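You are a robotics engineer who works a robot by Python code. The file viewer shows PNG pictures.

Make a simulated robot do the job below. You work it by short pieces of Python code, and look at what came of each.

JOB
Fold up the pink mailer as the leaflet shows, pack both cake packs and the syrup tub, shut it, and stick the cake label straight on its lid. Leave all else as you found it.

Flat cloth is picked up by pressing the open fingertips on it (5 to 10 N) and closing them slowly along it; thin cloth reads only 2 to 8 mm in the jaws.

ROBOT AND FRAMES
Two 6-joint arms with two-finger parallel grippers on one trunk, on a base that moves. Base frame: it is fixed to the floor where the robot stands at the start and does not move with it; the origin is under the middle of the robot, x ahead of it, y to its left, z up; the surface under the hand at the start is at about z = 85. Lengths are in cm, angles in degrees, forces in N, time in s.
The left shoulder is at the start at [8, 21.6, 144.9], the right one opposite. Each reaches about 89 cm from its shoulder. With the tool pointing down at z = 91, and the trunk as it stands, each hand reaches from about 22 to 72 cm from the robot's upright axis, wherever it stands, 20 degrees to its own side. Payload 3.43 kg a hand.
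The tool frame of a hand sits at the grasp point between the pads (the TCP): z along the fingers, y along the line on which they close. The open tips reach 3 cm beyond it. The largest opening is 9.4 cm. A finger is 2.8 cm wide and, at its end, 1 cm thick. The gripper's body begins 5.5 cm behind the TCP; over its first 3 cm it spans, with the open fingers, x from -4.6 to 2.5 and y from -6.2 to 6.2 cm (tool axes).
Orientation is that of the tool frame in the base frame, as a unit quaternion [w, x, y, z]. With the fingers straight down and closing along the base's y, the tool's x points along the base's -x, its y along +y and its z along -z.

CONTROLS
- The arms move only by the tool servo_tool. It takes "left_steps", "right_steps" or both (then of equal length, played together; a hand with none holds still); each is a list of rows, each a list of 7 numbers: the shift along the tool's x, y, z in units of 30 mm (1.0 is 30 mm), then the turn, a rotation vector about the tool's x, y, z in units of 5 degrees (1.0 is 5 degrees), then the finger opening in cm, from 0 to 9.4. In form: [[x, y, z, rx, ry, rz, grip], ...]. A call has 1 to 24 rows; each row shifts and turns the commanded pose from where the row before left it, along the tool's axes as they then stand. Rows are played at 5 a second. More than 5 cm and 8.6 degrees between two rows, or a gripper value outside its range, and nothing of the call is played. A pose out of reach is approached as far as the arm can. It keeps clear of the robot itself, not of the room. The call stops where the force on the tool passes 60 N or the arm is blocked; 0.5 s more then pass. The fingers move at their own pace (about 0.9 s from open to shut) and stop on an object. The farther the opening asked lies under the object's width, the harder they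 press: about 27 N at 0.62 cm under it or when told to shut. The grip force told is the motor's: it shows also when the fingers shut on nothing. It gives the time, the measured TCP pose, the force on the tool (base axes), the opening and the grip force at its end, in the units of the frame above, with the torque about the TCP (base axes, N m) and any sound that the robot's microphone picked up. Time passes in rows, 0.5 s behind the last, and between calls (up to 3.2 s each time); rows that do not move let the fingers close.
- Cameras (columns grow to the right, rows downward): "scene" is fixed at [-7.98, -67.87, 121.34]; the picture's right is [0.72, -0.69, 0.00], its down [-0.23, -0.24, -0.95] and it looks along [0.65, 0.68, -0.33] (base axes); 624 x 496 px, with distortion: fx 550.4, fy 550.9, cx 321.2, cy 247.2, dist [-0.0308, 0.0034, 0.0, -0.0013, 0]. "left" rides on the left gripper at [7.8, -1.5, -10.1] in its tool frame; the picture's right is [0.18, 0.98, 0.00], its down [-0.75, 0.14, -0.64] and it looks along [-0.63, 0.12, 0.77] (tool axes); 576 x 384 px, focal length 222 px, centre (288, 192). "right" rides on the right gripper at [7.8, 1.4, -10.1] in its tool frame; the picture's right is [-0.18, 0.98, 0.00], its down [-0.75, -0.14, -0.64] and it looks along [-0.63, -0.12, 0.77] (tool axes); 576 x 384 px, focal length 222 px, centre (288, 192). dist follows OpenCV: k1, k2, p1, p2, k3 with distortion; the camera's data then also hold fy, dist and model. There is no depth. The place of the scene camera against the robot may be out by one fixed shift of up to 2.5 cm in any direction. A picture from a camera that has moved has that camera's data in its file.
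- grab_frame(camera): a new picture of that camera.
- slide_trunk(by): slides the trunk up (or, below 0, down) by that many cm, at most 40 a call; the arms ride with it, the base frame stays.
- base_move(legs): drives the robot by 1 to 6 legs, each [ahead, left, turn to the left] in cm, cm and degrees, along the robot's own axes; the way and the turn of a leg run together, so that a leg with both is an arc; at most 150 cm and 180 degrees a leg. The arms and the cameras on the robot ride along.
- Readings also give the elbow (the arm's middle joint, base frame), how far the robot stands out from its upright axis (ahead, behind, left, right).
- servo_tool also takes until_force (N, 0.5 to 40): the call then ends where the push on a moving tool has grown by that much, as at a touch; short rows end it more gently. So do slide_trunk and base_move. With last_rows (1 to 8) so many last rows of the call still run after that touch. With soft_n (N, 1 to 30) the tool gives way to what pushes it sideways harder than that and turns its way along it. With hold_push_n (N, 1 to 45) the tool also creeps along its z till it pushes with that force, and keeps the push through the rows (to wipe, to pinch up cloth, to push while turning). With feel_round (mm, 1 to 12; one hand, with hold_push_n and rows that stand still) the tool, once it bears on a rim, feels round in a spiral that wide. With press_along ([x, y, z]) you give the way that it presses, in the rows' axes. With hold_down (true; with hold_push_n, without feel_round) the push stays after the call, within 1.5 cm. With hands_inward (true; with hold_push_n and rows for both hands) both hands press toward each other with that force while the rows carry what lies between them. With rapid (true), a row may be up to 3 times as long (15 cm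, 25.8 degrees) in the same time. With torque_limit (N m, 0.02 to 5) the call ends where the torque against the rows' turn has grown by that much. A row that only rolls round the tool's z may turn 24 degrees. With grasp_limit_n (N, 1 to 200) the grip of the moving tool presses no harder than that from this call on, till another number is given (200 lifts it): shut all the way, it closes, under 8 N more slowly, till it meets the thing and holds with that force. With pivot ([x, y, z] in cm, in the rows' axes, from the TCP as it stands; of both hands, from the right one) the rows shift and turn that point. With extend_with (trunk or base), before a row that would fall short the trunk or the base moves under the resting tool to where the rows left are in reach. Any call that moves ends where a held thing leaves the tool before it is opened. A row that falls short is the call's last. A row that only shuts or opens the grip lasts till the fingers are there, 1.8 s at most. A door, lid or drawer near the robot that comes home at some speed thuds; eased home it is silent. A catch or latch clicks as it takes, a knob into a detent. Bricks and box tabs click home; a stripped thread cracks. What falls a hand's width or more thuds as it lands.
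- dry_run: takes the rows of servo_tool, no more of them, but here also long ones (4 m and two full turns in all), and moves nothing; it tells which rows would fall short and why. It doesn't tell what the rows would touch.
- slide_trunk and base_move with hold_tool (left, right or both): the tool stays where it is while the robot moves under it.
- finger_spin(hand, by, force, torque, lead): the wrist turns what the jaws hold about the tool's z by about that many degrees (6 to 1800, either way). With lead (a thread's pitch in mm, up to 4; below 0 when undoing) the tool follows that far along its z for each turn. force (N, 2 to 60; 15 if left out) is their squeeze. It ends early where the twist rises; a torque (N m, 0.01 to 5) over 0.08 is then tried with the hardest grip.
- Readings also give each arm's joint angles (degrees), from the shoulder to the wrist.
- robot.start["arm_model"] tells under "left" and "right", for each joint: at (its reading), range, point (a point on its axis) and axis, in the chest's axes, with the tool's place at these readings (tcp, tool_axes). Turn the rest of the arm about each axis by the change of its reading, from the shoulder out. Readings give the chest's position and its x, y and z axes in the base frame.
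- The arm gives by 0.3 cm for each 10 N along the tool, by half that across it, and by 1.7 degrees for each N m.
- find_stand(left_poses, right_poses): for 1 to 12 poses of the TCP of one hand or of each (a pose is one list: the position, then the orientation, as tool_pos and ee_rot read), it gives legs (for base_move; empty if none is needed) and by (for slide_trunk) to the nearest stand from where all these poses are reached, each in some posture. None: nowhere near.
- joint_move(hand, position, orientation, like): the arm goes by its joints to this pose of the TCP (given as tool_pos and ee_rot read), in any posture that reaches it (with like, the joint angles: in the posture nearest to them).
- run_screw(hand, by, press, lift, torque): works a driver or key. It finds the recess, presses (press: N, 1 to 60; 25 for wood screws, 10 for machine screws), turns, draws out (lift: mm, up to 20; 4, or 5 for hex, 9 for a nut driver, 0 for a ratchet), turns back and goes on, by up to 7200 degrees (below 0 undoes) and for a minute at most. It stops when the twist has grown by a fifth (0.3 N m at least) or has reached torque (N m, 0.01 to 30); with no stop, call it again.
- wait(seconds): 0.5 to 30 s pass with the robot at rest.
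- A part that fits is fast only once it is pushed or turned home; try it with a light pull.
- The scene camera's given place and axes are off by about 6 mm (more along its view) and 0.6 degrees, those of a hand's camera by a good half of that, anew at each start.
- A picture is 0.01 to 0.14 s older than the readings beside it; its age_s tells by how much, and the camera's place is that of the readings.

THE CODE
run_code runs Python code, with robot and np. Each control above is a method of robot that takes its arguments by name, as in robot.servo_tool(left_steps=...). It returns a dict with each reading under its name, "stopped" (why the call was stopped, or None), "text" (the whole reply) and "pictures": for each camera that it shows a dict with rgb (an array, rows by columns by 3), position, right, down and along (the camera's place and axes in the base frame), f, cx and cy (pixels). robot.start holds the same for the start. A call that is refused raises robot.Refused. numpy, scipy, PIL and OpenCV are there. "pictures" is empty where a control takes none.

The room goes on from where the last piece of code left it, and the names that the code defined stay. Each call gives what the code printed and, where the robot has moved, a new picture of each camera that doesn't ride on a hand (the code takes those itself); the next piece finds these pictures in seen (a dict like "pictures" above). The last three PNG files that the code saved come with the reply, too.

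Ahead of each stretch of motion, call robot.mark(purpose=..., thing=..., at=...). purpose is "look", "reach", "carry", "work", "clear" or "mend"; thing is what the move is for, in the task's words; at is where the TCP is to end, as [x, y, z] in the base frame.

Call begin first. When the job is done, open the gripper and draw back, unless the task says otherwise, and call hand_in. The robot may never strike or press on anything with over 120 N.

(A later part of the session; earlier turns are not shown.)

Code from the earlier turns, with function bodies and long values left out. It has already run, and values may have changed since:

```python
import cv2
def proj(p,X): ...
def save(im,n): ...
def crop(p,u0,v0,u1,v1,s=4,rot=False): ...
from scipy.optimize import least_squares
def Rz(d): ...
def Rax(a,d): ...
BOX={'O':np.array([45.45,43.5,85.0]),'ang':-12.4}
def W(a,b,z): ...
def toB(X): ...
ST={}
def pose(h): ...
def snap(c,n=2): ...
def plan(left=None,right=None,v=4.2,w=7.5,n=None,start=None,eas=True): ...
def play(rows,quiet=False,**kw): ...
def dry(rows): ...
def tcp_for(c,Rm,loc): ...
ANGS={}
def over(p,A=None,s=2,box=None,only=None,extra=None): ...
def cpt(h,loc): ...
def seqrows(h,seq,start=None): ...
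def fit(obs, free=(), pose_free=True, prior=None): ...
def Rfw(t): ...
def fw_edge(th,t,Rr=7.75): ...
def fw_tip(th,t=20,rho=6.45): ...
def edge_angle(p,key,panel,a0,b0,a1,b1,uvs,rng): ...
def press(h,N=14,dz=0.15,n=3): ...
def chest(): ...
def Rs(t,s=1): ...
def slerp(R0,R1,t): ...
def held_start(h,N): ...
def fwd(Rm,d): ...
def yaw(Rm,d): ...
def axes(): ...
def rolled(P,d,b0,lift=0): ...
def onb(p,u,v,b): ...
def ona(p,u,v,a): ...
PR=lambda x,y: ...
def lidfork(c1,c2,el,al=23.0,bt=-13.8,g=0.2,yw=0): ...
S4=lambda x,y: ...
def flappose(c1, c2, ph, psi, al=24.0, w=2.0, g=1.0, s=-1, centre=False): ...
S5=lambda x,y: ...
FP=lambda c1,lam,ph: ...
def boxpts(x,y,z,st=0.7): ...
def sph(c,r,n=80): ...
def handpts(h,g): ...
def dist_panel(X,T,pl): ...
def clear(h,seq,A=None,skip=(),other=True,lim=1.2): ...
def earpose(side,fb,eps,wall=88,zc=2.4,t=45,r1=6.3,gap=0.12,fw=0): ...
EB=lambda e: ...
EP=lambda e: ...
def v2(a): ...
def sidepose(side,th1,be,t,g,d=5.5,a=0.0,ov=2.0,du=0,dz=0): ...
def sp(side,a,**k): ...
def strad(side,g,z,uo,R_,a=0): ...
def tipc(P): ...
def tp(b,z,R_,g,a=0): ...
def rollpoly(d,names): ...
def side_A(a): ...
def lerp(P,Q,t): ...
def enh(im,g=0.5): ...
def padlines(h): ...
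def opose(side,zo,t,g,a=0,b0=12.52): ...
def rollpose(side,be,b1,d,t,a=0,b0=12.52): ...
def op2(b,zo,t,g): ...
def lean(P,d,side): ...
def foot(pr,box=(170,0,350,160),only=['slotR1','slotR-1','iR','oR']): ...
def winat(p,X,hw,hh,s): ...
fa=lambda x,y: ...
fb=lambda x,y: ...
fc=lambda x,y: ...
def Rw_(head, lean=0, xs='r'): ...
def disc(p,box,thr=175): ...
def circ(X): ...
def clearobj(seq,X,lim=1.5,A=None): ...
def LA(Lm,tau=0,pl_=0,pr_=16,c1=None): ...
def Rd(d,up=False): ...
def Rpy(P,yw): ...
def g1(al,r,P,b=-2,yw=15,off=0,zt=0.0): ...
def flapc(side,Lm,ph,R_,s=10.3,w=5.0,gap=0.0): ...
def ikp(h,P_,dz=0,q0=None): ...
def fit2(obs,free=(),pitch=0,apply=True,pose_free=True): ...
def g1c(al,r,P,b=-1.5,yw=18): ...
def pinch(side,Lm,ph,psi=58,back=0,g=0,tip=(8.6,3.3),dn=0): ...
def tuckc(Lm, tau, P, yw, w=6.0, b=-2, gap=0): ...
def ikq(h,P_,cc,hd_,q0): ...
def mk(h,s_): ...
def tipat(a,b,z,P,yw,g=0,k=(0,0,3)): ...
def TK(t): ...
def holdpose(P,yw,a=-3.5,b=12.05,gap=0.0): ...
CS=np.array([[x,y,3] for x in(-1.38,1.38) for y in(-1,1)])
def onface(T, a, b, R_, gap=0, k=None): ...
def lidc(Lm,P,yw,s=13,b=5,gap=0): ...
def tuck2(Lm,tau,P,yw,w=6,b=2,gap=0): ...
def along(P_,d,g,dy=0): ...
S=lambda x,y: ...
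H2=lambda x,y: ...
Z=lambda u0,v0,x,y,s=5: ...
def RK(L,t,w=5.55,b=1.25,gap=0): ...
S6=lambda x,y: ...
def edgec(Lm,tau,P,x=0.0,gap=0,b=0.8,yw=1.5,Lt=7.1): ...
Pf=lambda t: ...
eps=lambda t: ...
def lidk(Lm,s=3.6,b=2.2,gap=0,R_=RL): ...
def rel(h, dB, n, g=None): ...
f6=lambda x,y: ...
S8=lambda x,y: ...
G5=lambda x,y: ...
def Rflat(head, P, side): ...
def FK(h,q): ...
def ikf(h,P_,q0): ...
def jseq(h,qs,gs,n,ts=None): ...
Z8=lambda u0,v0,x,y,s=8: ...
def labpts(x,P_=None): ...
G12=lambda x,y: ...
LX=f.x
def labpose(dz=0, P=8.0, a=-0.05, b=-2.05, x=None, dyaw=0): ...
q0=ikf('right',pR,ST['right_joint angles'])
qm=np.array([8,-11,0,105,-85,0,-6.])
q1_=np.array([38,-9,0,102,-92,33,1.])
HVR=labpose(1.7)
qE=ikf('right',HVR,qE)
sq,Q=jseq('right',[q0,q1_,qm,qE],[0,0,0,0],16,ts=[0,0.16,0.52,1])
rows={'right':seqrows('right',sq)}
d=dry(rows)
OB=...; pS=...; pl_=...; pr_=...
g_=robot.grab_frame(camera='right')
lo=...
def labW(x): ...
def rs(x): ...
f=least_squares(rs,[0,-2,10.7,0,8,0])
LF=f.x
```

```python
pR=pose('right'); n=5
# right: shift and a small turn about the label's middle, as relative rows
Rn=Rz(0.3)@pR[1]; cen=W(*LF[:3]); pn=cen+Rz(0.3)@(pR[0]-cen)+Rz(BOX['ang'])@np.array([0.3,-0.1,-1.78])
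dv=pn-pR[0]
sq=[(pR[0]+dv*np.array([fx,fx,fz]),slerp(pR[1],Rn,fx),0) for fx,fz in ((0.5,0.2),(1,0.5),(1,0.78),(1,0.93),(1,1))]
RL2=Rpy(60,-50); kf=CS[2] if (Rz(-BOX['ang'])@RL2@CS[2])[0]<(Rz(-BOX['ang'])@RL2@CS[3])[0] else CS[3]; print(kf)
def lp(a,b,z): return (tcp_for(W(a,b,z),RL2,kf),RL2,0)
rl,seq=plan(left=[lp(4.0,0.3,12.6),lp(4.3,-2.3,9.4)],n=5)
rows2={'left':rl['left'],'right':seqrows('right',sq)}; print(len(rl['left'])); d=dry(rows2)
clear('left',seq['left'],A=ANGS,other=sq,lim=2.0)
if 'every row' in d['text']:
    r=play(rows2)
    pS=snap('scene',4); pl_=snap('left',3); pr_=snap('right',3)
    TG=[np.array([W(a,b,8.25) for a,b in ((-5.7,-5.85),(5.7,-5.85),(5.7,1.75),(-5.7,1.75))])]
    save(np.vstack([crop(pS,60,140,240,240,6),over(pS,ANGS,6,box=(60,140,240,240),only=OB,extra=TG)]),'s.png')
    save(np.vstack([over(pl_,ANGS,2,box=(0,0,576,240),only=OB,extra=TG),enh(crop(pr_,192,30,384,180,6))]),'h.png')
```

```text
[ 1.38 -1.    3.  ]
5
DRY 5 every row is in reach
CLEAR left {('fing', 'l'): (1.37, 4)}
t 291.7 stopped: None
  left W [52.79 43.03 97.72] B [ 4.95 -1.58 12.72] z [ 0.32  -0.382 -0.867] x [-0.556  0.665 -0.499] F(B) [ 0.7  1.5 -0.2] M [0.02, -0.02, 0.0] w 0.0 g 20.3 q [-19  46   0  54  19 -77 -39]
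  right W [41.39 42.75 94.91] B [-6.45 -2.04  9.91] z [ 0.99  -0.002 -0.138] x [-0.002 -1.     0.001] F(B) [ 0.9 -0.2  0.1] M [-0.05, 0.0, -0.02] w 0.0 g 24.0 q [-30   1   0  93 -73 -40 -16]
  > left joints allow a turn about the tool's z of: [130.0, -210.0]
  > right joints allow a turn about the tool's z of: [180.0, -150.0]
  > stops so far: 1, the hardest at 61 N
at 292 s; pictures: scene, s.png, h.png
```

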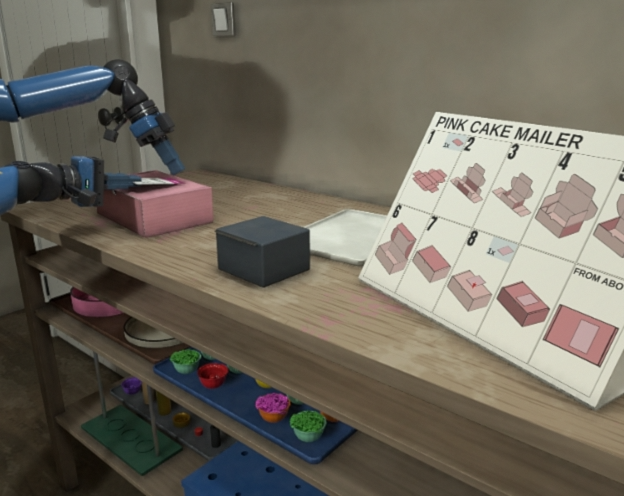

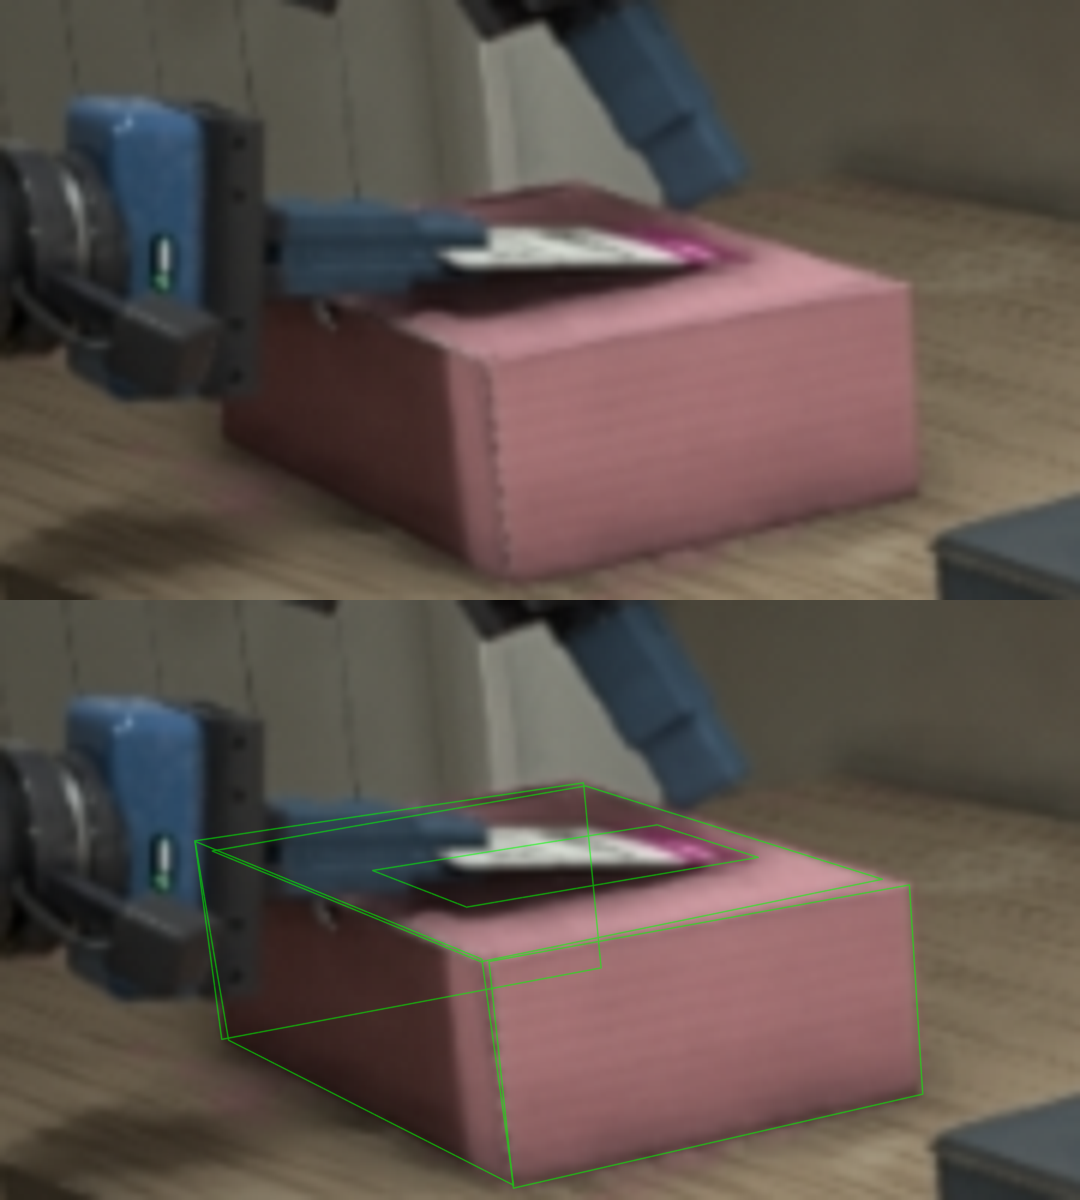

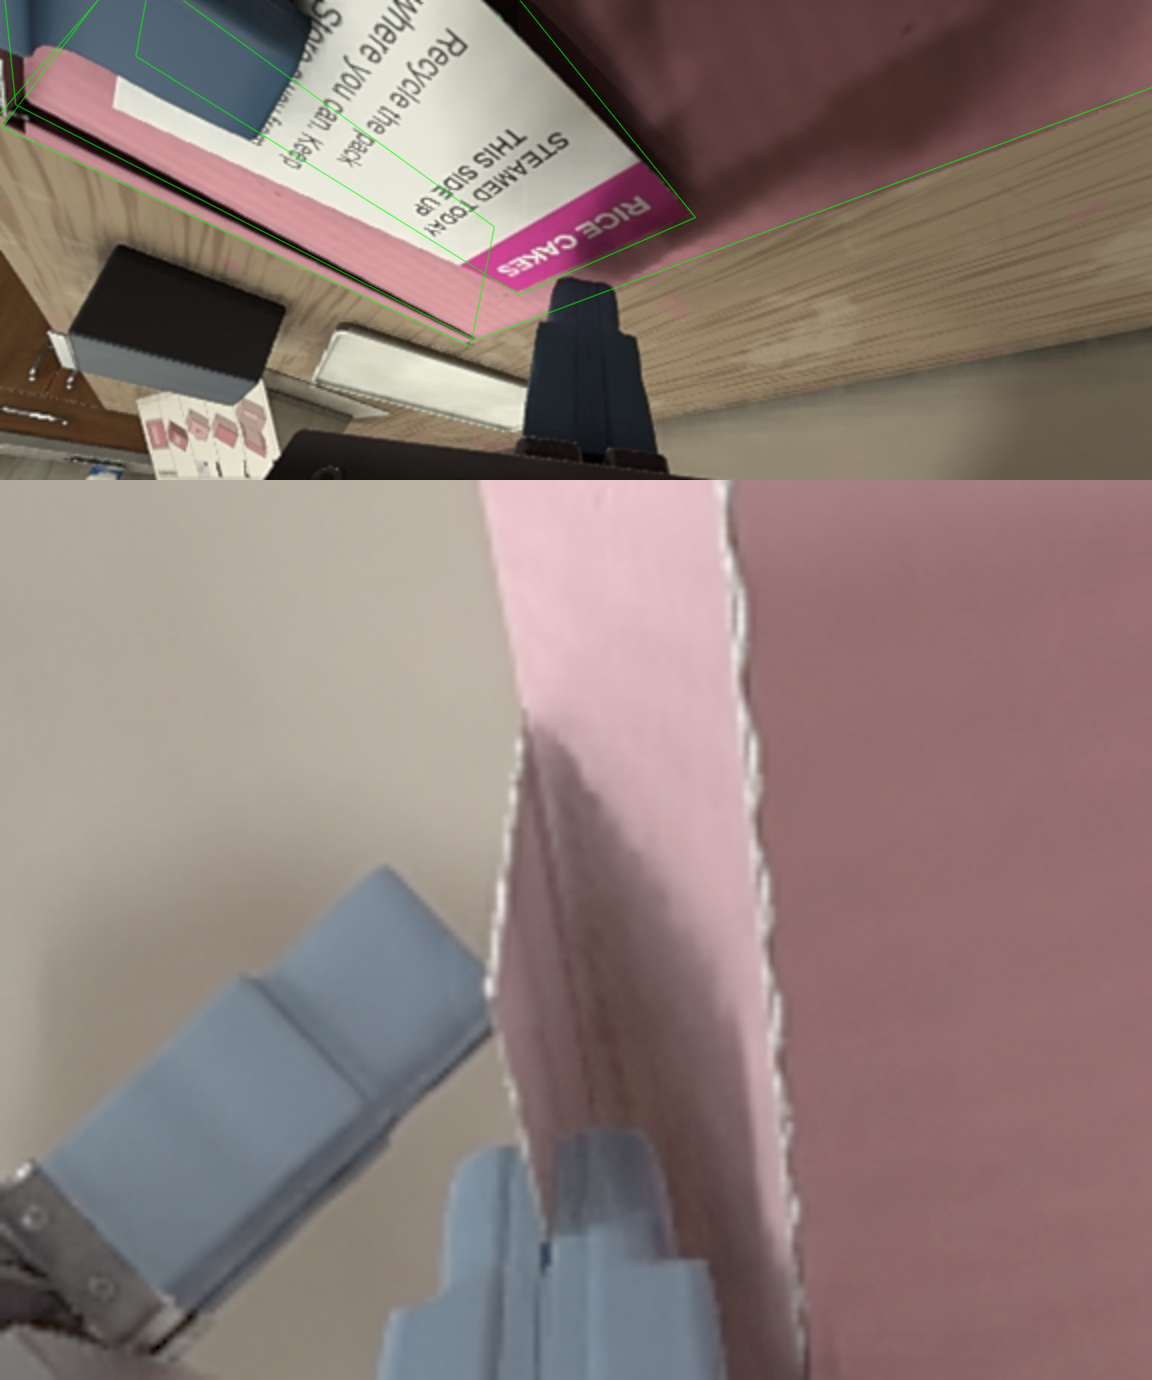

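```python
robot.mark(purpose='work',thing='cake label',at=list(map(float,lp(4.3,-2.3,8.3)[0])))
rl=rel('left',[0,0,-0.7],2)+rel('left',[0,0,-0.9],6)+rel('left',[0,0,-0.15],1)
r=play({'left':rl},until_force=3.5,last_rows=1)
pL=pose('left'); print(toB(pL[0]+pL[1]@kf).round(2))
pS=snap('scene',4); pl_=snap('left',3); pr_=snap('right',3)
save(np.vstack([over(pl_,ANGS,2,box=(0,0,576,240),only=OB,extra=TG),enh(crop(pr_,192,30,384,180,6))]),'h.png')
```

```text
t 293.9 stopped: stopped in row 9 (left hand): the force on the tool changed by as much as was asked; the commanded pose now lies on the row's line, as far along as the tool got
  left W [52.88 43.14 96.42] B [ 5.04 -1.47 11.42] z [ 0.319 -0.385 -0.866] x [-0.554  0.666 -0.5  ] F(B) [-0.5  0.3  1.7] M [0.01, 0.0, 0.04] w 0.0 g 19.6 q [-19  46   0  53  19 -75 -40]
  right W [41.45 42.78 94.76] B [-6.39 -2.01  9.76] z [ 0.99  -0.001 -0.139] x [-0.001 -1.     0.   ] F(B) [ 0.7  0.  -0.1] M [0.03, 0.03, 0.01] w 0.0 g 23.7 q [-30   1   0  93 -73 -40 -16]
  > left joints allow a turn about the tool's z of: [130.0, -210.0]
  > stops so far: 1, the hardest at 61 N
  > stopped in row 9 (left hand): the force on the tool changed by as much as was asked; the commanded pose now lies on the row's line, as far along as the tool got
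[ 4.46 -2.34  8.13]
at 294 s; pictures: scene, h.png
```

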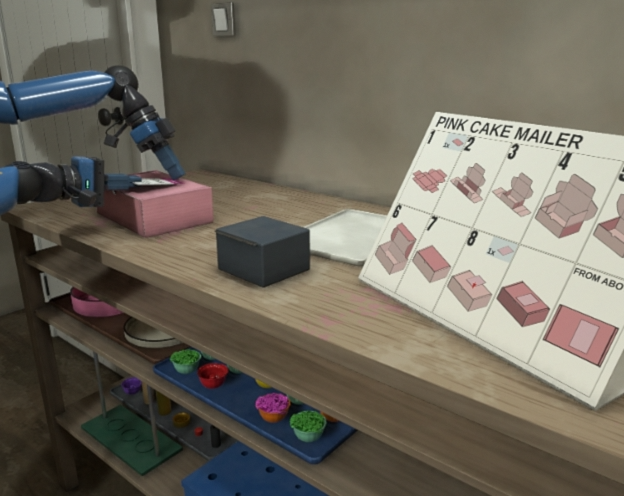

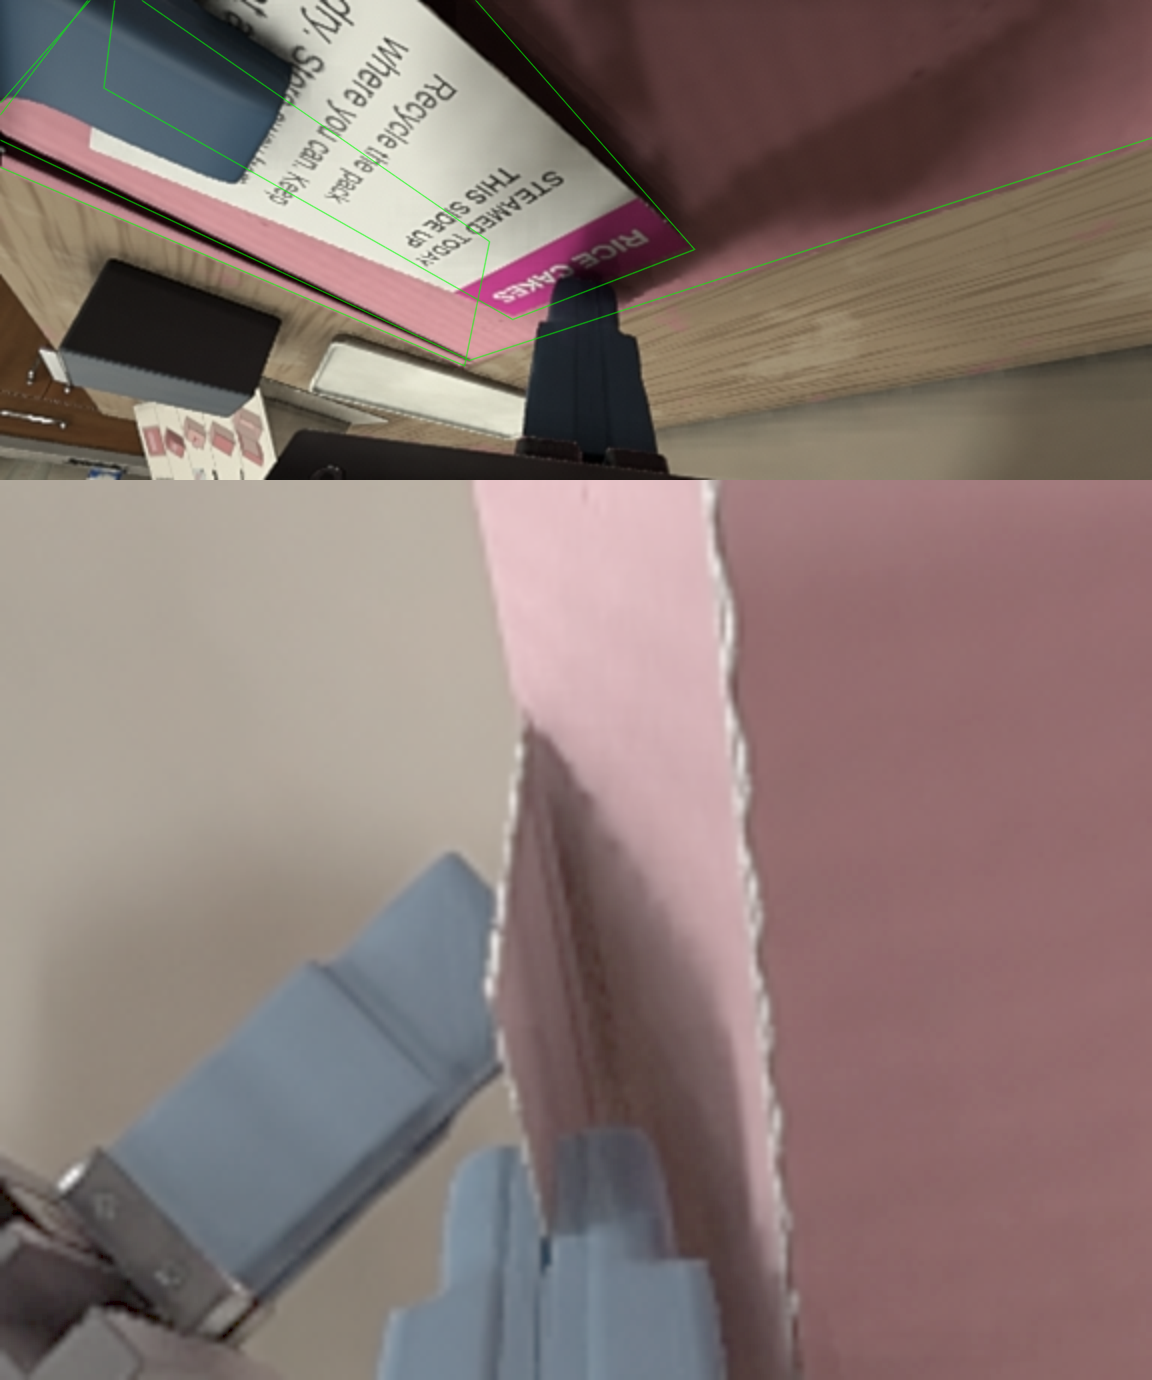

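```python
robot.mark(purpose='clear',thing='cake label',at=list(map(float,pose('right')[0]+Rz(BOX['ang'])@[-7.5,0,1.2])))
rr=rel('right',[0,0,0],1,0.7)+rel('right',[0,0,0.2],1,0.7)+rel('right',[0,0,0],1,0.7)+rel('right',[-0.7,0,0.05],1,0.7)+rel('right',[-2.0,0,0.1],2,0.7)+rel('right',[-1.6,0,0.25],1,0.7)+rel('right',[-2.0,0,0.4],1,0.7)+rel('right',[-1.2,0,0.2],1,0.7)
rl=rel('left',[0,0,-0.15],1)+rel('left',[0,0,0],6)+rel('left',[0,0,-0.5],2)
print(len(rr),len(rl)); rows2={'left':rl,'right':rr}; d=dry(rows2)
r=play(rows2)
pS=snap('scene',4); pl_=snap('left',3); pr_=snap('right',3)
save(np.vstack([crop(pS,60,140,240,240,6),over(pS,ANGS,6,box=(60,140,240,240),only=OB,extra=TG)]),'s.png')
save(np.vstack([over(pl_,ANGS,2,box=(0,0,576,240),only=OB,extra=TG),enh(crop(pr_,192,0,384,180,6))]),'h.png')
```

```text
9 9
DRY 9 every row is in reach
t 296.9 stopped: None
  left W [52.81 43.01 96.34] B [ 4.97 -1.6  11.34] z [ 0.325 -0.385 -0.864] x [-0.553  0.664 -0.504] F(B) [-1.3  0.6  8.5] M [0.03, 0.03, -0.03] w 0.0 g 19.6 q [-19  46   0  52  19 -75 -40]
  right W [33.86 42.84 96.02] B [-13.98  -2.07  11.02] z [ 0.991 -0.003 -0.137] x [-0.003 -1.     0.   ] F(B) [ 1.   0.4 -0.2] M [0.01, 0.01, 0.0] w 0.61 g 0.0 q [-39  -8   0 104 -74 -49 -16]
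  > left joints allow a turn about the tool's z of: [130.0, -210.0]
  > right joints allow a turn about the tool's z of: [180.0, -150.0]
  > stops so far: 1, the hardest at 61 N
at 297 s; pictures: scene, s.png, h.png
```

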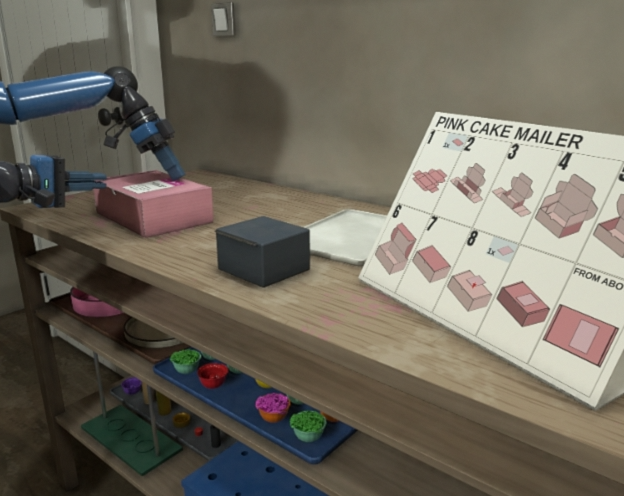

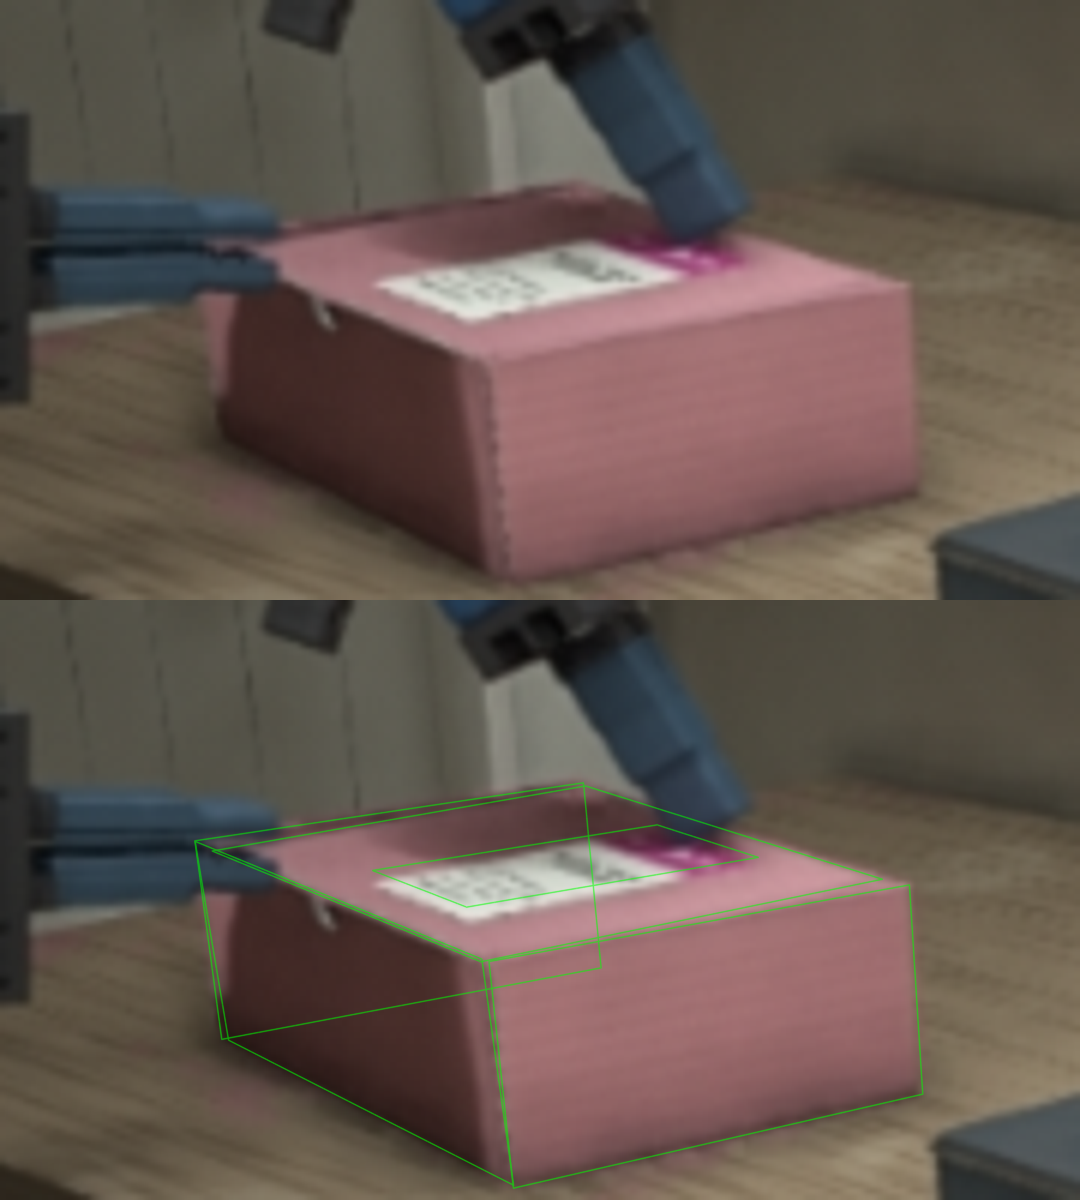

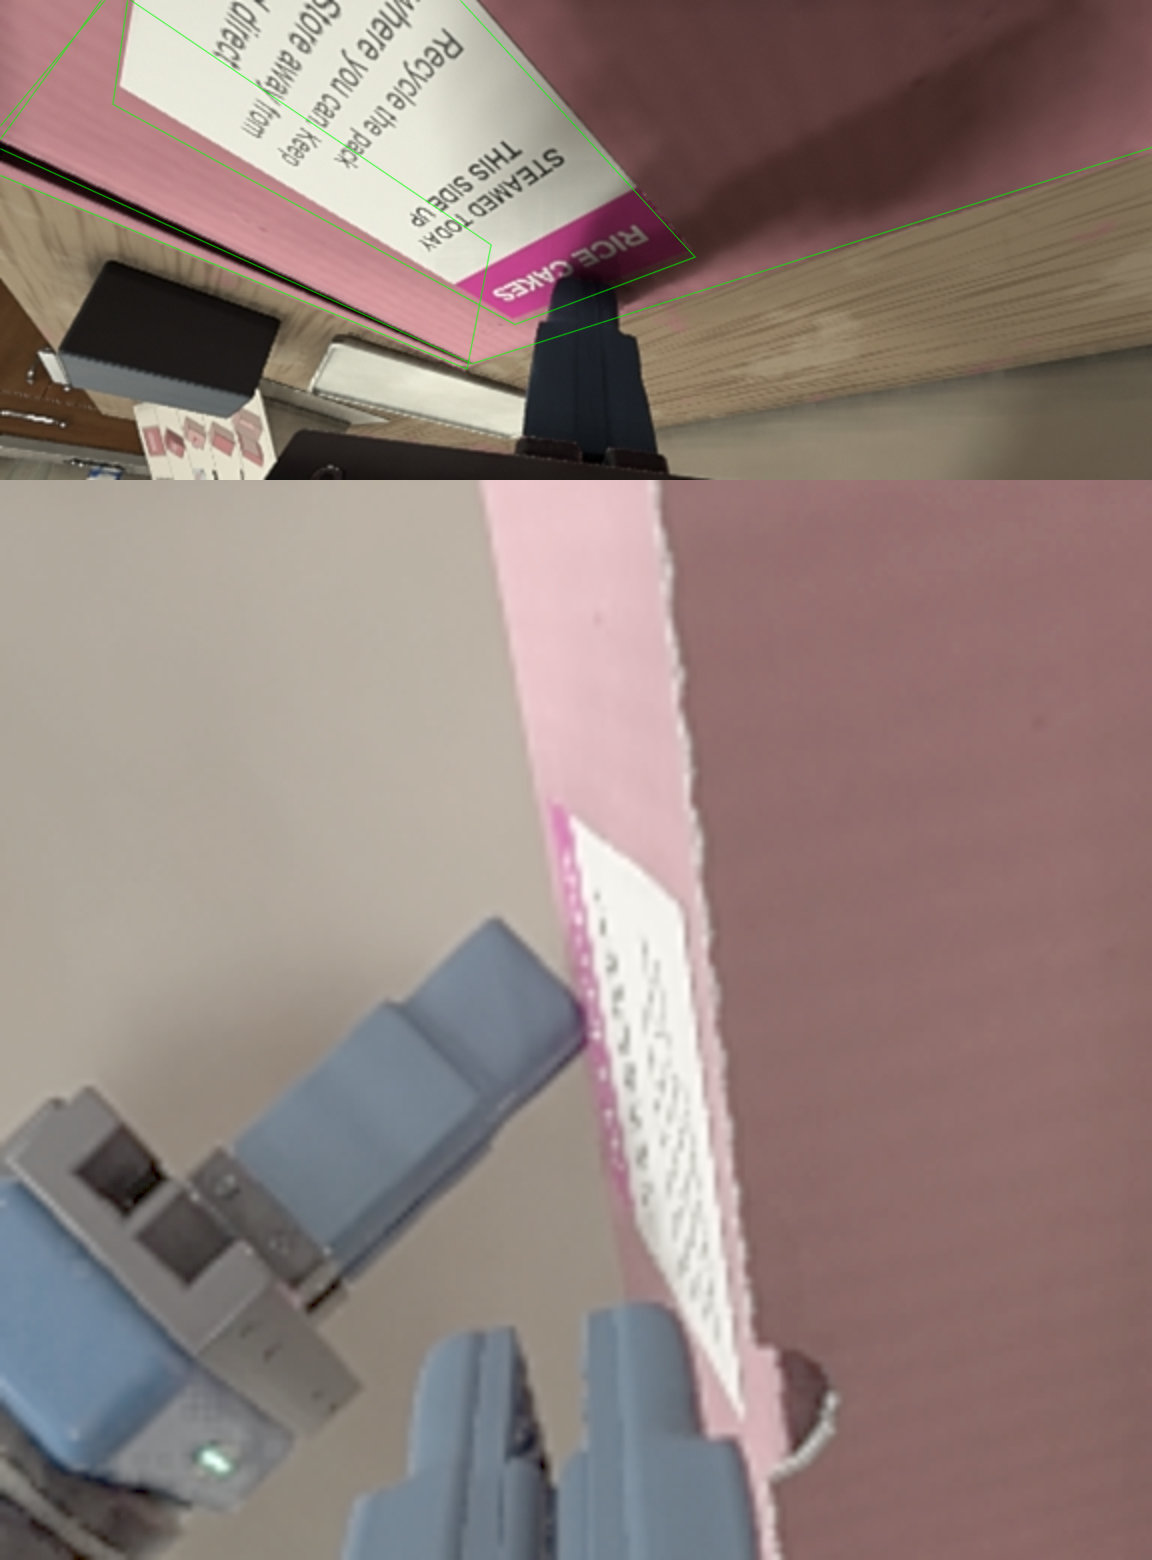

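```python
robot.mark(purpose='work',thing='cake label',at=list(map(float,lp(-0.75,-2.6,7.9)[0])))
rl=rel('left',[0,0,1.2],1)+rel('left',[-1.6,-0.1,0.7],1)+rel('left',[-2.5,-0.15,0],1)+rel('left',[-1.0,0,-0.7],1)+rel('left',[0,0,-0.8],1)+rel('left',[0,0,-0.65],2)+rel('left',[0,0,0],2)
r=play({'left':rl})
pL=pose('left'); print(toB(pL[0]+pL[1]@kf).round(2))
pS=snap('scene',4); pl_=snap('left',3); pr_=snap('right',3)
TG=[np.array([W(a,b,8.0+0.02*a) for a,b in ((-5.7,-5.85),(5.7,-5.85),(5.7,1.75),(-5.7,1.75))])]
save(np.vstack([over(pl_,ANGS,2,box=(0,0,576,240),only=OB,extra=TG),enh(crop(pr_,192,0,384,180,6))]),'h.png')
```

```text
t 298.9 stopped: None
  left W [47.68 42.85 96.13] B [-0.16 -1.84 11.13] z [ 0.328 -0.384 -0.863] x [-0.552  0.664 -0.504] F(B) [-1.1  0.3  8.6] M [-0.01, 0.03, 0.0] w 0.0 g 19.8 q [-21  36   0  71  18 -82 -36]
  right W [33.89 43.   96.09] B [-13.95  -1.91  11.09] z [ 0.99  -0.003 -0.139] x [-0.003 -1.     0.002] F(B) [ 0.4 -0.6 -0.3] M [0.01, 0.02, 0.0] w 0.61 g 0.2 q [-39  -8   0 104 -74 -49 -15]
  > left joints allow a turn about the tool's z of: [130.0, -200.0]
  > stops so far: 1, the hardest at 61 N
[-0.71 -2.72  7.84]
at 299 s; pictures: scene, h.png
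```

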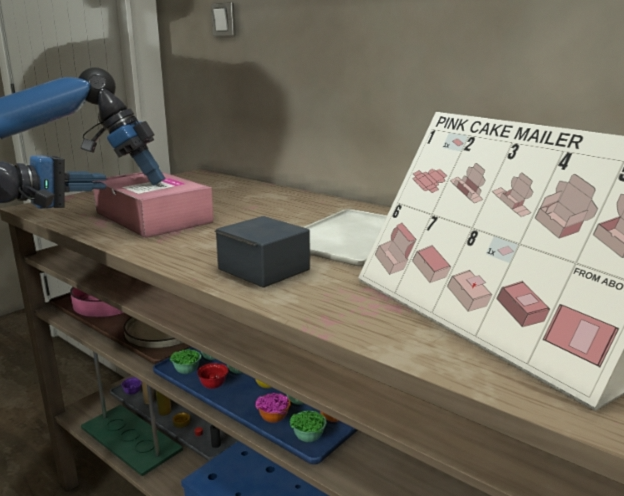

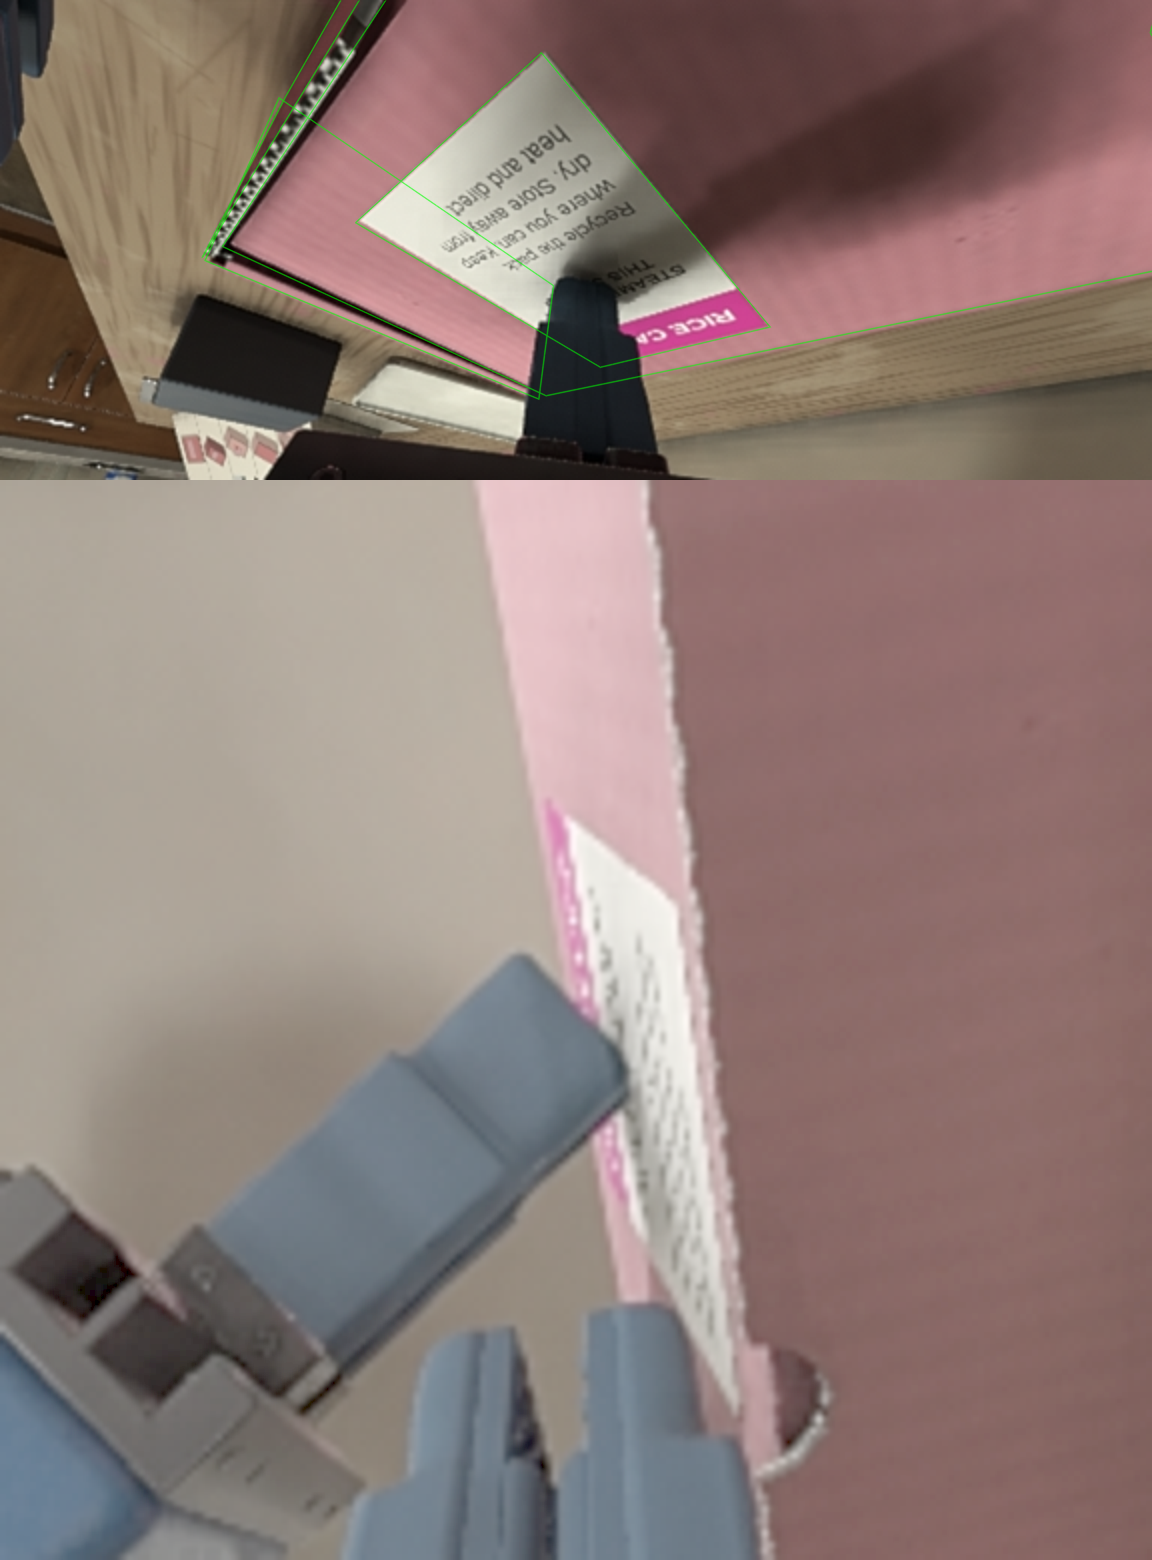

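```python
rl=rel('left',[0,0,-0.4],1)+rel('left',[0,0,0],2)+rel('left',[0,0,1.5],1)+rel('left',[-1.3,0,0.7],1)+rel('left',[-2.0,0,0],1)+rel('left',[-0.9,0,-0.7],1)+rel('left',[0,0,-0.7],1)+rel('left',[0,0,-0.55],2)+rel('left',[0,0,0],2)
pR=pose('right')
RE=(pR[0]+Rz(BOX['ang'])@[-3.5,-5.0,3.5],Rflat(BOX['ang']+6,8,-1),7.0)
rr,seq=plan(right=[RE],n=8); rr=rr['right']; rr=rr+[[0,0,0,0,0,0,7.0]]*(len(rl)-len(rr))
clear('right',seq['right'],A=ANGS,lim=2.5)
rows2={'left':rl,'right':rr}; d=dry(rows2)
if 'every row' in d['text']:
    robot.mark(purpose='work',thing='cake label',at=list(map(float,lp(-4.9,-2.7,7.7)[0])))
    r=play(rows2)
    pL=pose('left'); print(toB(pL[0]+pL[1]@kf).round(2))
    pS=snap('scene',4); pl_=snap('left',3); pr_=snap('right',3)
    save(np.vstack([over(pl_,ANGS,2,box=(0,0,576,240),only=OB,extra=TG),enh(crop(pr_,0,0,576,300,2))]),'h.png')
```

```text
CLEAR right {('fing', 'hand'): (2.21, 0)}
DRY 12 every row is in reach
t 301.4 stopped: None
  left W [43.49 42.94 96.06] B [-4.35 -1.82 11.06] z [ 0.327 -0.385 -0.863] x [-0.552  0.663 -0.505] F(B) [-0.5  0.7 11.4] M [-0.01, 0.01, 0.02] w 0.0 g 19.6 q [-22  29   0  83  17 -86 -34]
  right W [30.15 38.05 99.56] B [-17.61  -6.92  14.56] z [ 0.985  0.104 -0.141] x [ 0.105 -0.994 -0.001] F(B) [-0.4 -0.3  0.4] M [-0.02, 0.04, -0.03] w 6.97 g 0.1 q [-33 -20   0 120 -63 -40 -28]
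  > left joints allow a turn about the tool's z of: [130.0, -200.0]
  > right joints allow a turn about the tool's z of: [200.0, -140.0]
  > stops so far: 1, the hardest at 61 N
[-4.9  -2.7   7.77]
at 301 s; pictures: scene, h.png
```

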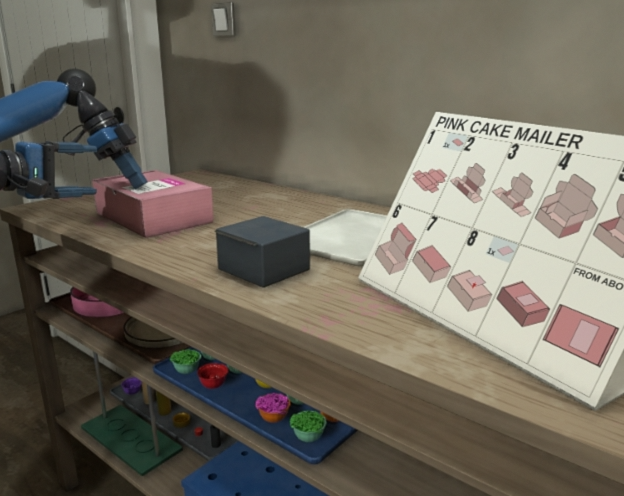

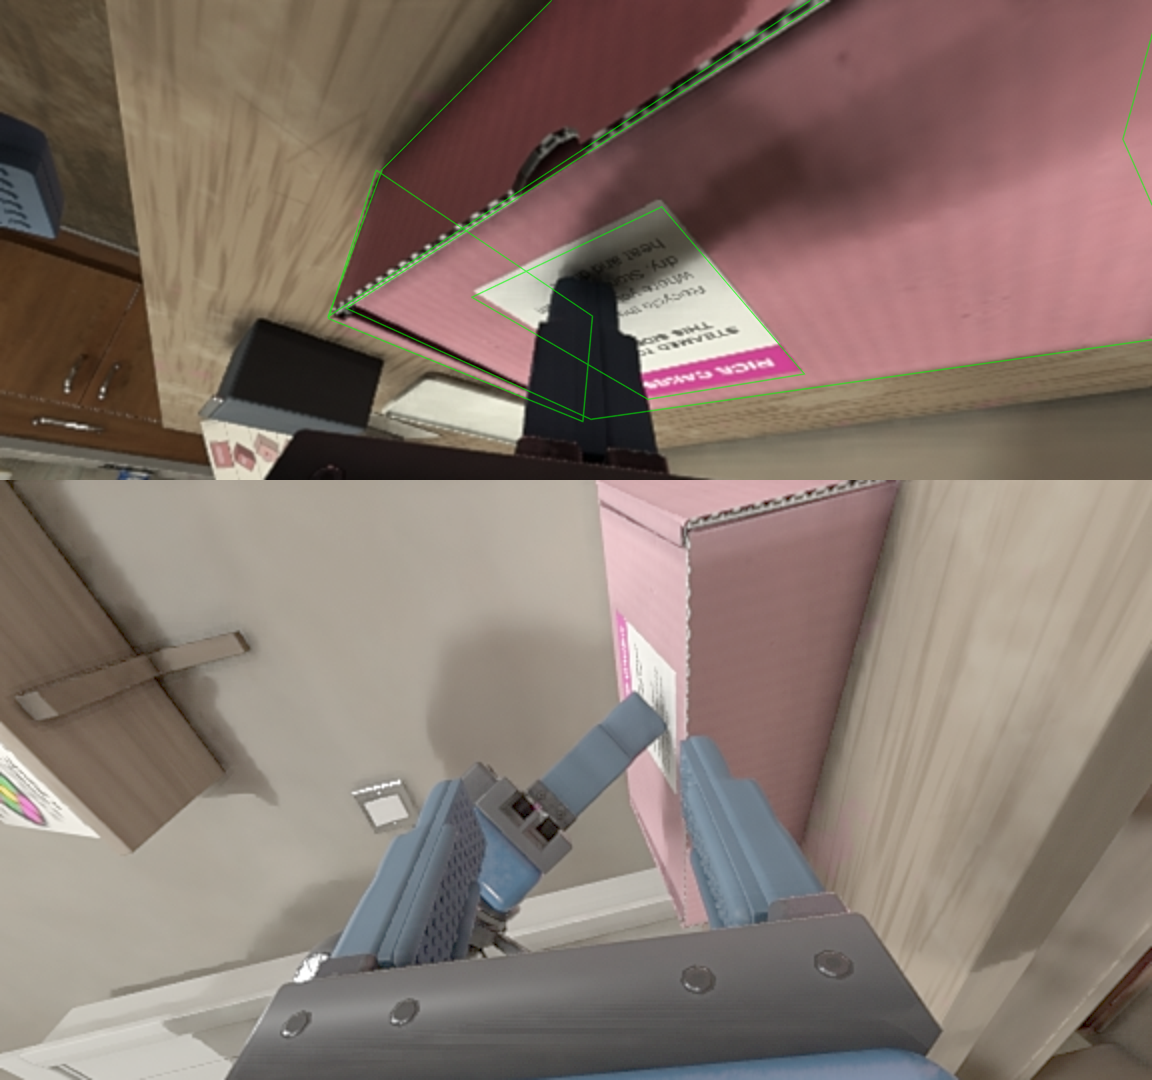

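```python
c,hd=chest(); pL=pose('left'); pR=pose('right')
LE=[(pL[0]+[-0.1,0.1,2.8],pL[1],0.0),(pL[0]+Rz(BOX['ang'])@[-3.0,7.0,14.0],Rpy(62,-45),7.0)]
RE=[(pR[0]+Rz(BOX['ang'])@[-1.0,-1.5,6.5],Rflat(BOX['ang']+8,12,-1),7.0)]
rows,seq=plan(left=LE,right=RE,v=3.2)
print([round(x[6],1) for x in rows['left']])
clear('left',seq['left'][1:],A=ANGS,other=seq['right'][1:],lim=2.5); d=dry(rows)
if 'every row' in d['text']:
    robot.mark(purpose='clear',thing='pink mailer',at=list(map(float,LE[-1][0])))
    r=play(rows)
    pS=snap('scene',4); pl_=snap('left',3); pr_=snap('right',3)
    save(crop(pS,60,140,330,300,4),'s.png')
    save(np.vstack([enh(crop(pl_,0,0,576,260,2)),enh(crop(pr_,0,0,576,260,2))]),'h.png')
```

```text
[0.0, 0.8, 2.3, 3.8, 5.2, 6.4, 7.0]
CLEAR left {}
DRY 7 every row is in reach
t 303.8 stopped: None
  left W [ 40.82  49.97 109.44] B [-7.13  5.17 24.44] z [ 0.324 -0.329 -0.887] x [-0.626  0.629 -0.461] F(B) [ 0.3 -0.7  0.4] M [0.01, 0.0, 0.01] w 6.98 g 0.1 q [ -16   33    0  103   18 -113  -27]
  right W [ 29.34  36.51 106.13] B [-18.4   -8.47  21.13] z [ 0.969  0.137 -0.205] x [ 0.141 -0.99   0.003] F(B) [-1.1 -0.2  1.2] M [0.02, 0.0, 0.01] w 6.97 g 0.2 q [-30 -20   0 135 -42 -47 -52]
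  > left joints allow a turn about the tool's z of: [140.0, -190.0]
  > right joints allow a turn about the tool's z of: [220.0, -120.0]
  > stops so far: 1, the hardest at 61 N
at 304 s; pictures: scene, s.png, h.png
```

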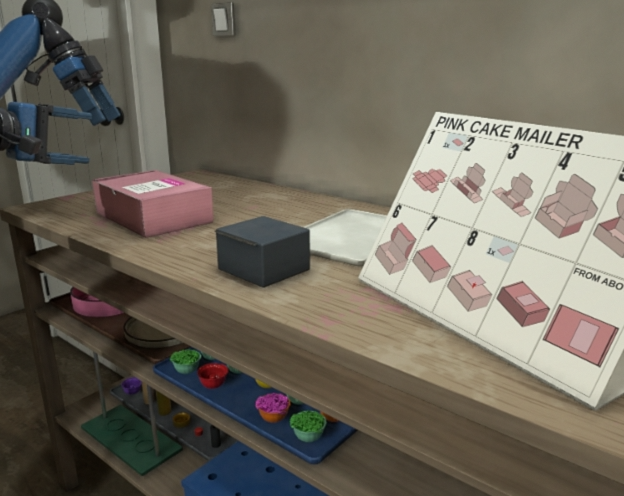

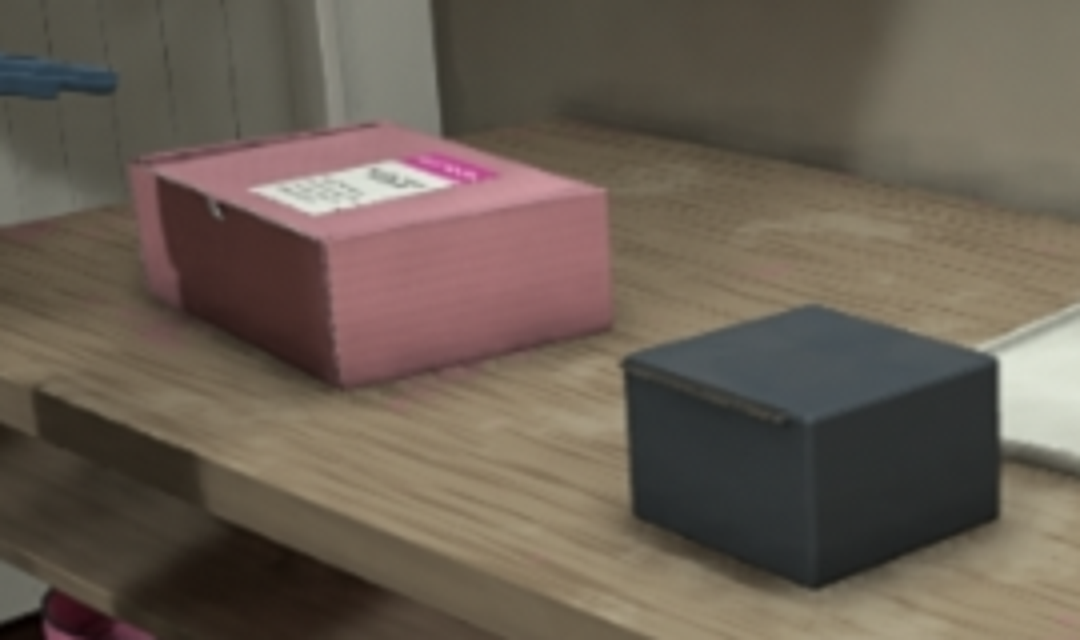

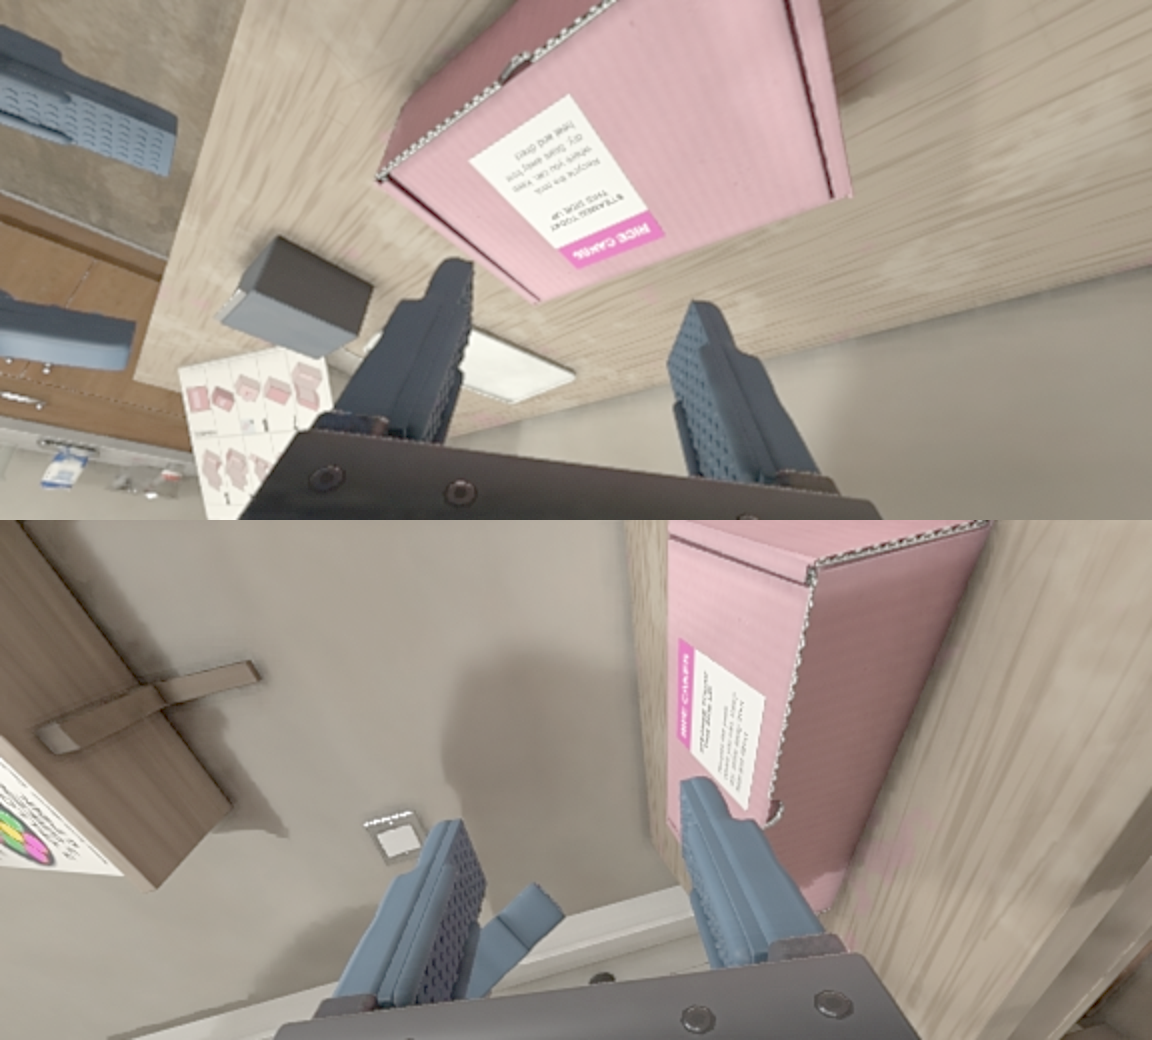

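```python
r=robot.wait(seconds=8); print(r['stopped'])
pS2=snap('scene',4); pl2=snap('left',4)
print('scene change after wait',np.abs(pS2['rgb'][150:245,80:230].astype(int)-pS['rgb'][150:245,80:230]).mean())
sc=30; aa,bb=np.meshgrid(np.linspace(10,-10,20*sc),np.linspace(15,-15,30*sc),indexing='ij')
X=np.stack([aa,bb,7.97+0.02*aa],-1).reshape(-1,3)@Rz(BOX['ang']).T+BOX['O']
uv=proj(pl2,X).reshape(20*sc,30*sc,2).astype(np.float32)
im=cv2.remap(pl2['rgb'],uv[...,0],uv[...,1],cv2.INTER_CUBIC); save(enh(im),'h.png')
g=im.astype(int); m=((g.min(2)>150)&(g.max(2)-g.min(2)<35))|((g[...,0]-g[...,1]>85)&(g[...,2]-g[...,1]>45))
m[:, :330]=0; m[:,700:]=0; m[:90]=0; m[505:]=0
m=cv2.morphologyEx(m.astype(np.uint8),cv2.MORPH_CLOSE,np.ones((25,25),np.uint8)); cn=max(cv2.findContours(m,cv2.RETR_EXTERNAL,cv2.CHAIN_APPROX_NONE)[0],key=cv2.contourArea)
(cx_,cy_),(w_,h_),an=cv2.minAreaRect(cn); print('label centre a,b',round(10-cy_/sc,2),round(15-cx_/sc,2),'size',round(w_/sc,2),round(h_/sc,2),'angle',round(an,2))
save(np.hstack([robot.start['pictures']['scene']['rgb'],pS2['rgb']]),'s.png')
```

```text
None
scene change after wait 0.4543391812865497
label centre a,b -0.18 -2.13 size 7.67 11.3 angle -0.0
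at 312 s; pictures: scene, h.png, s.png
```

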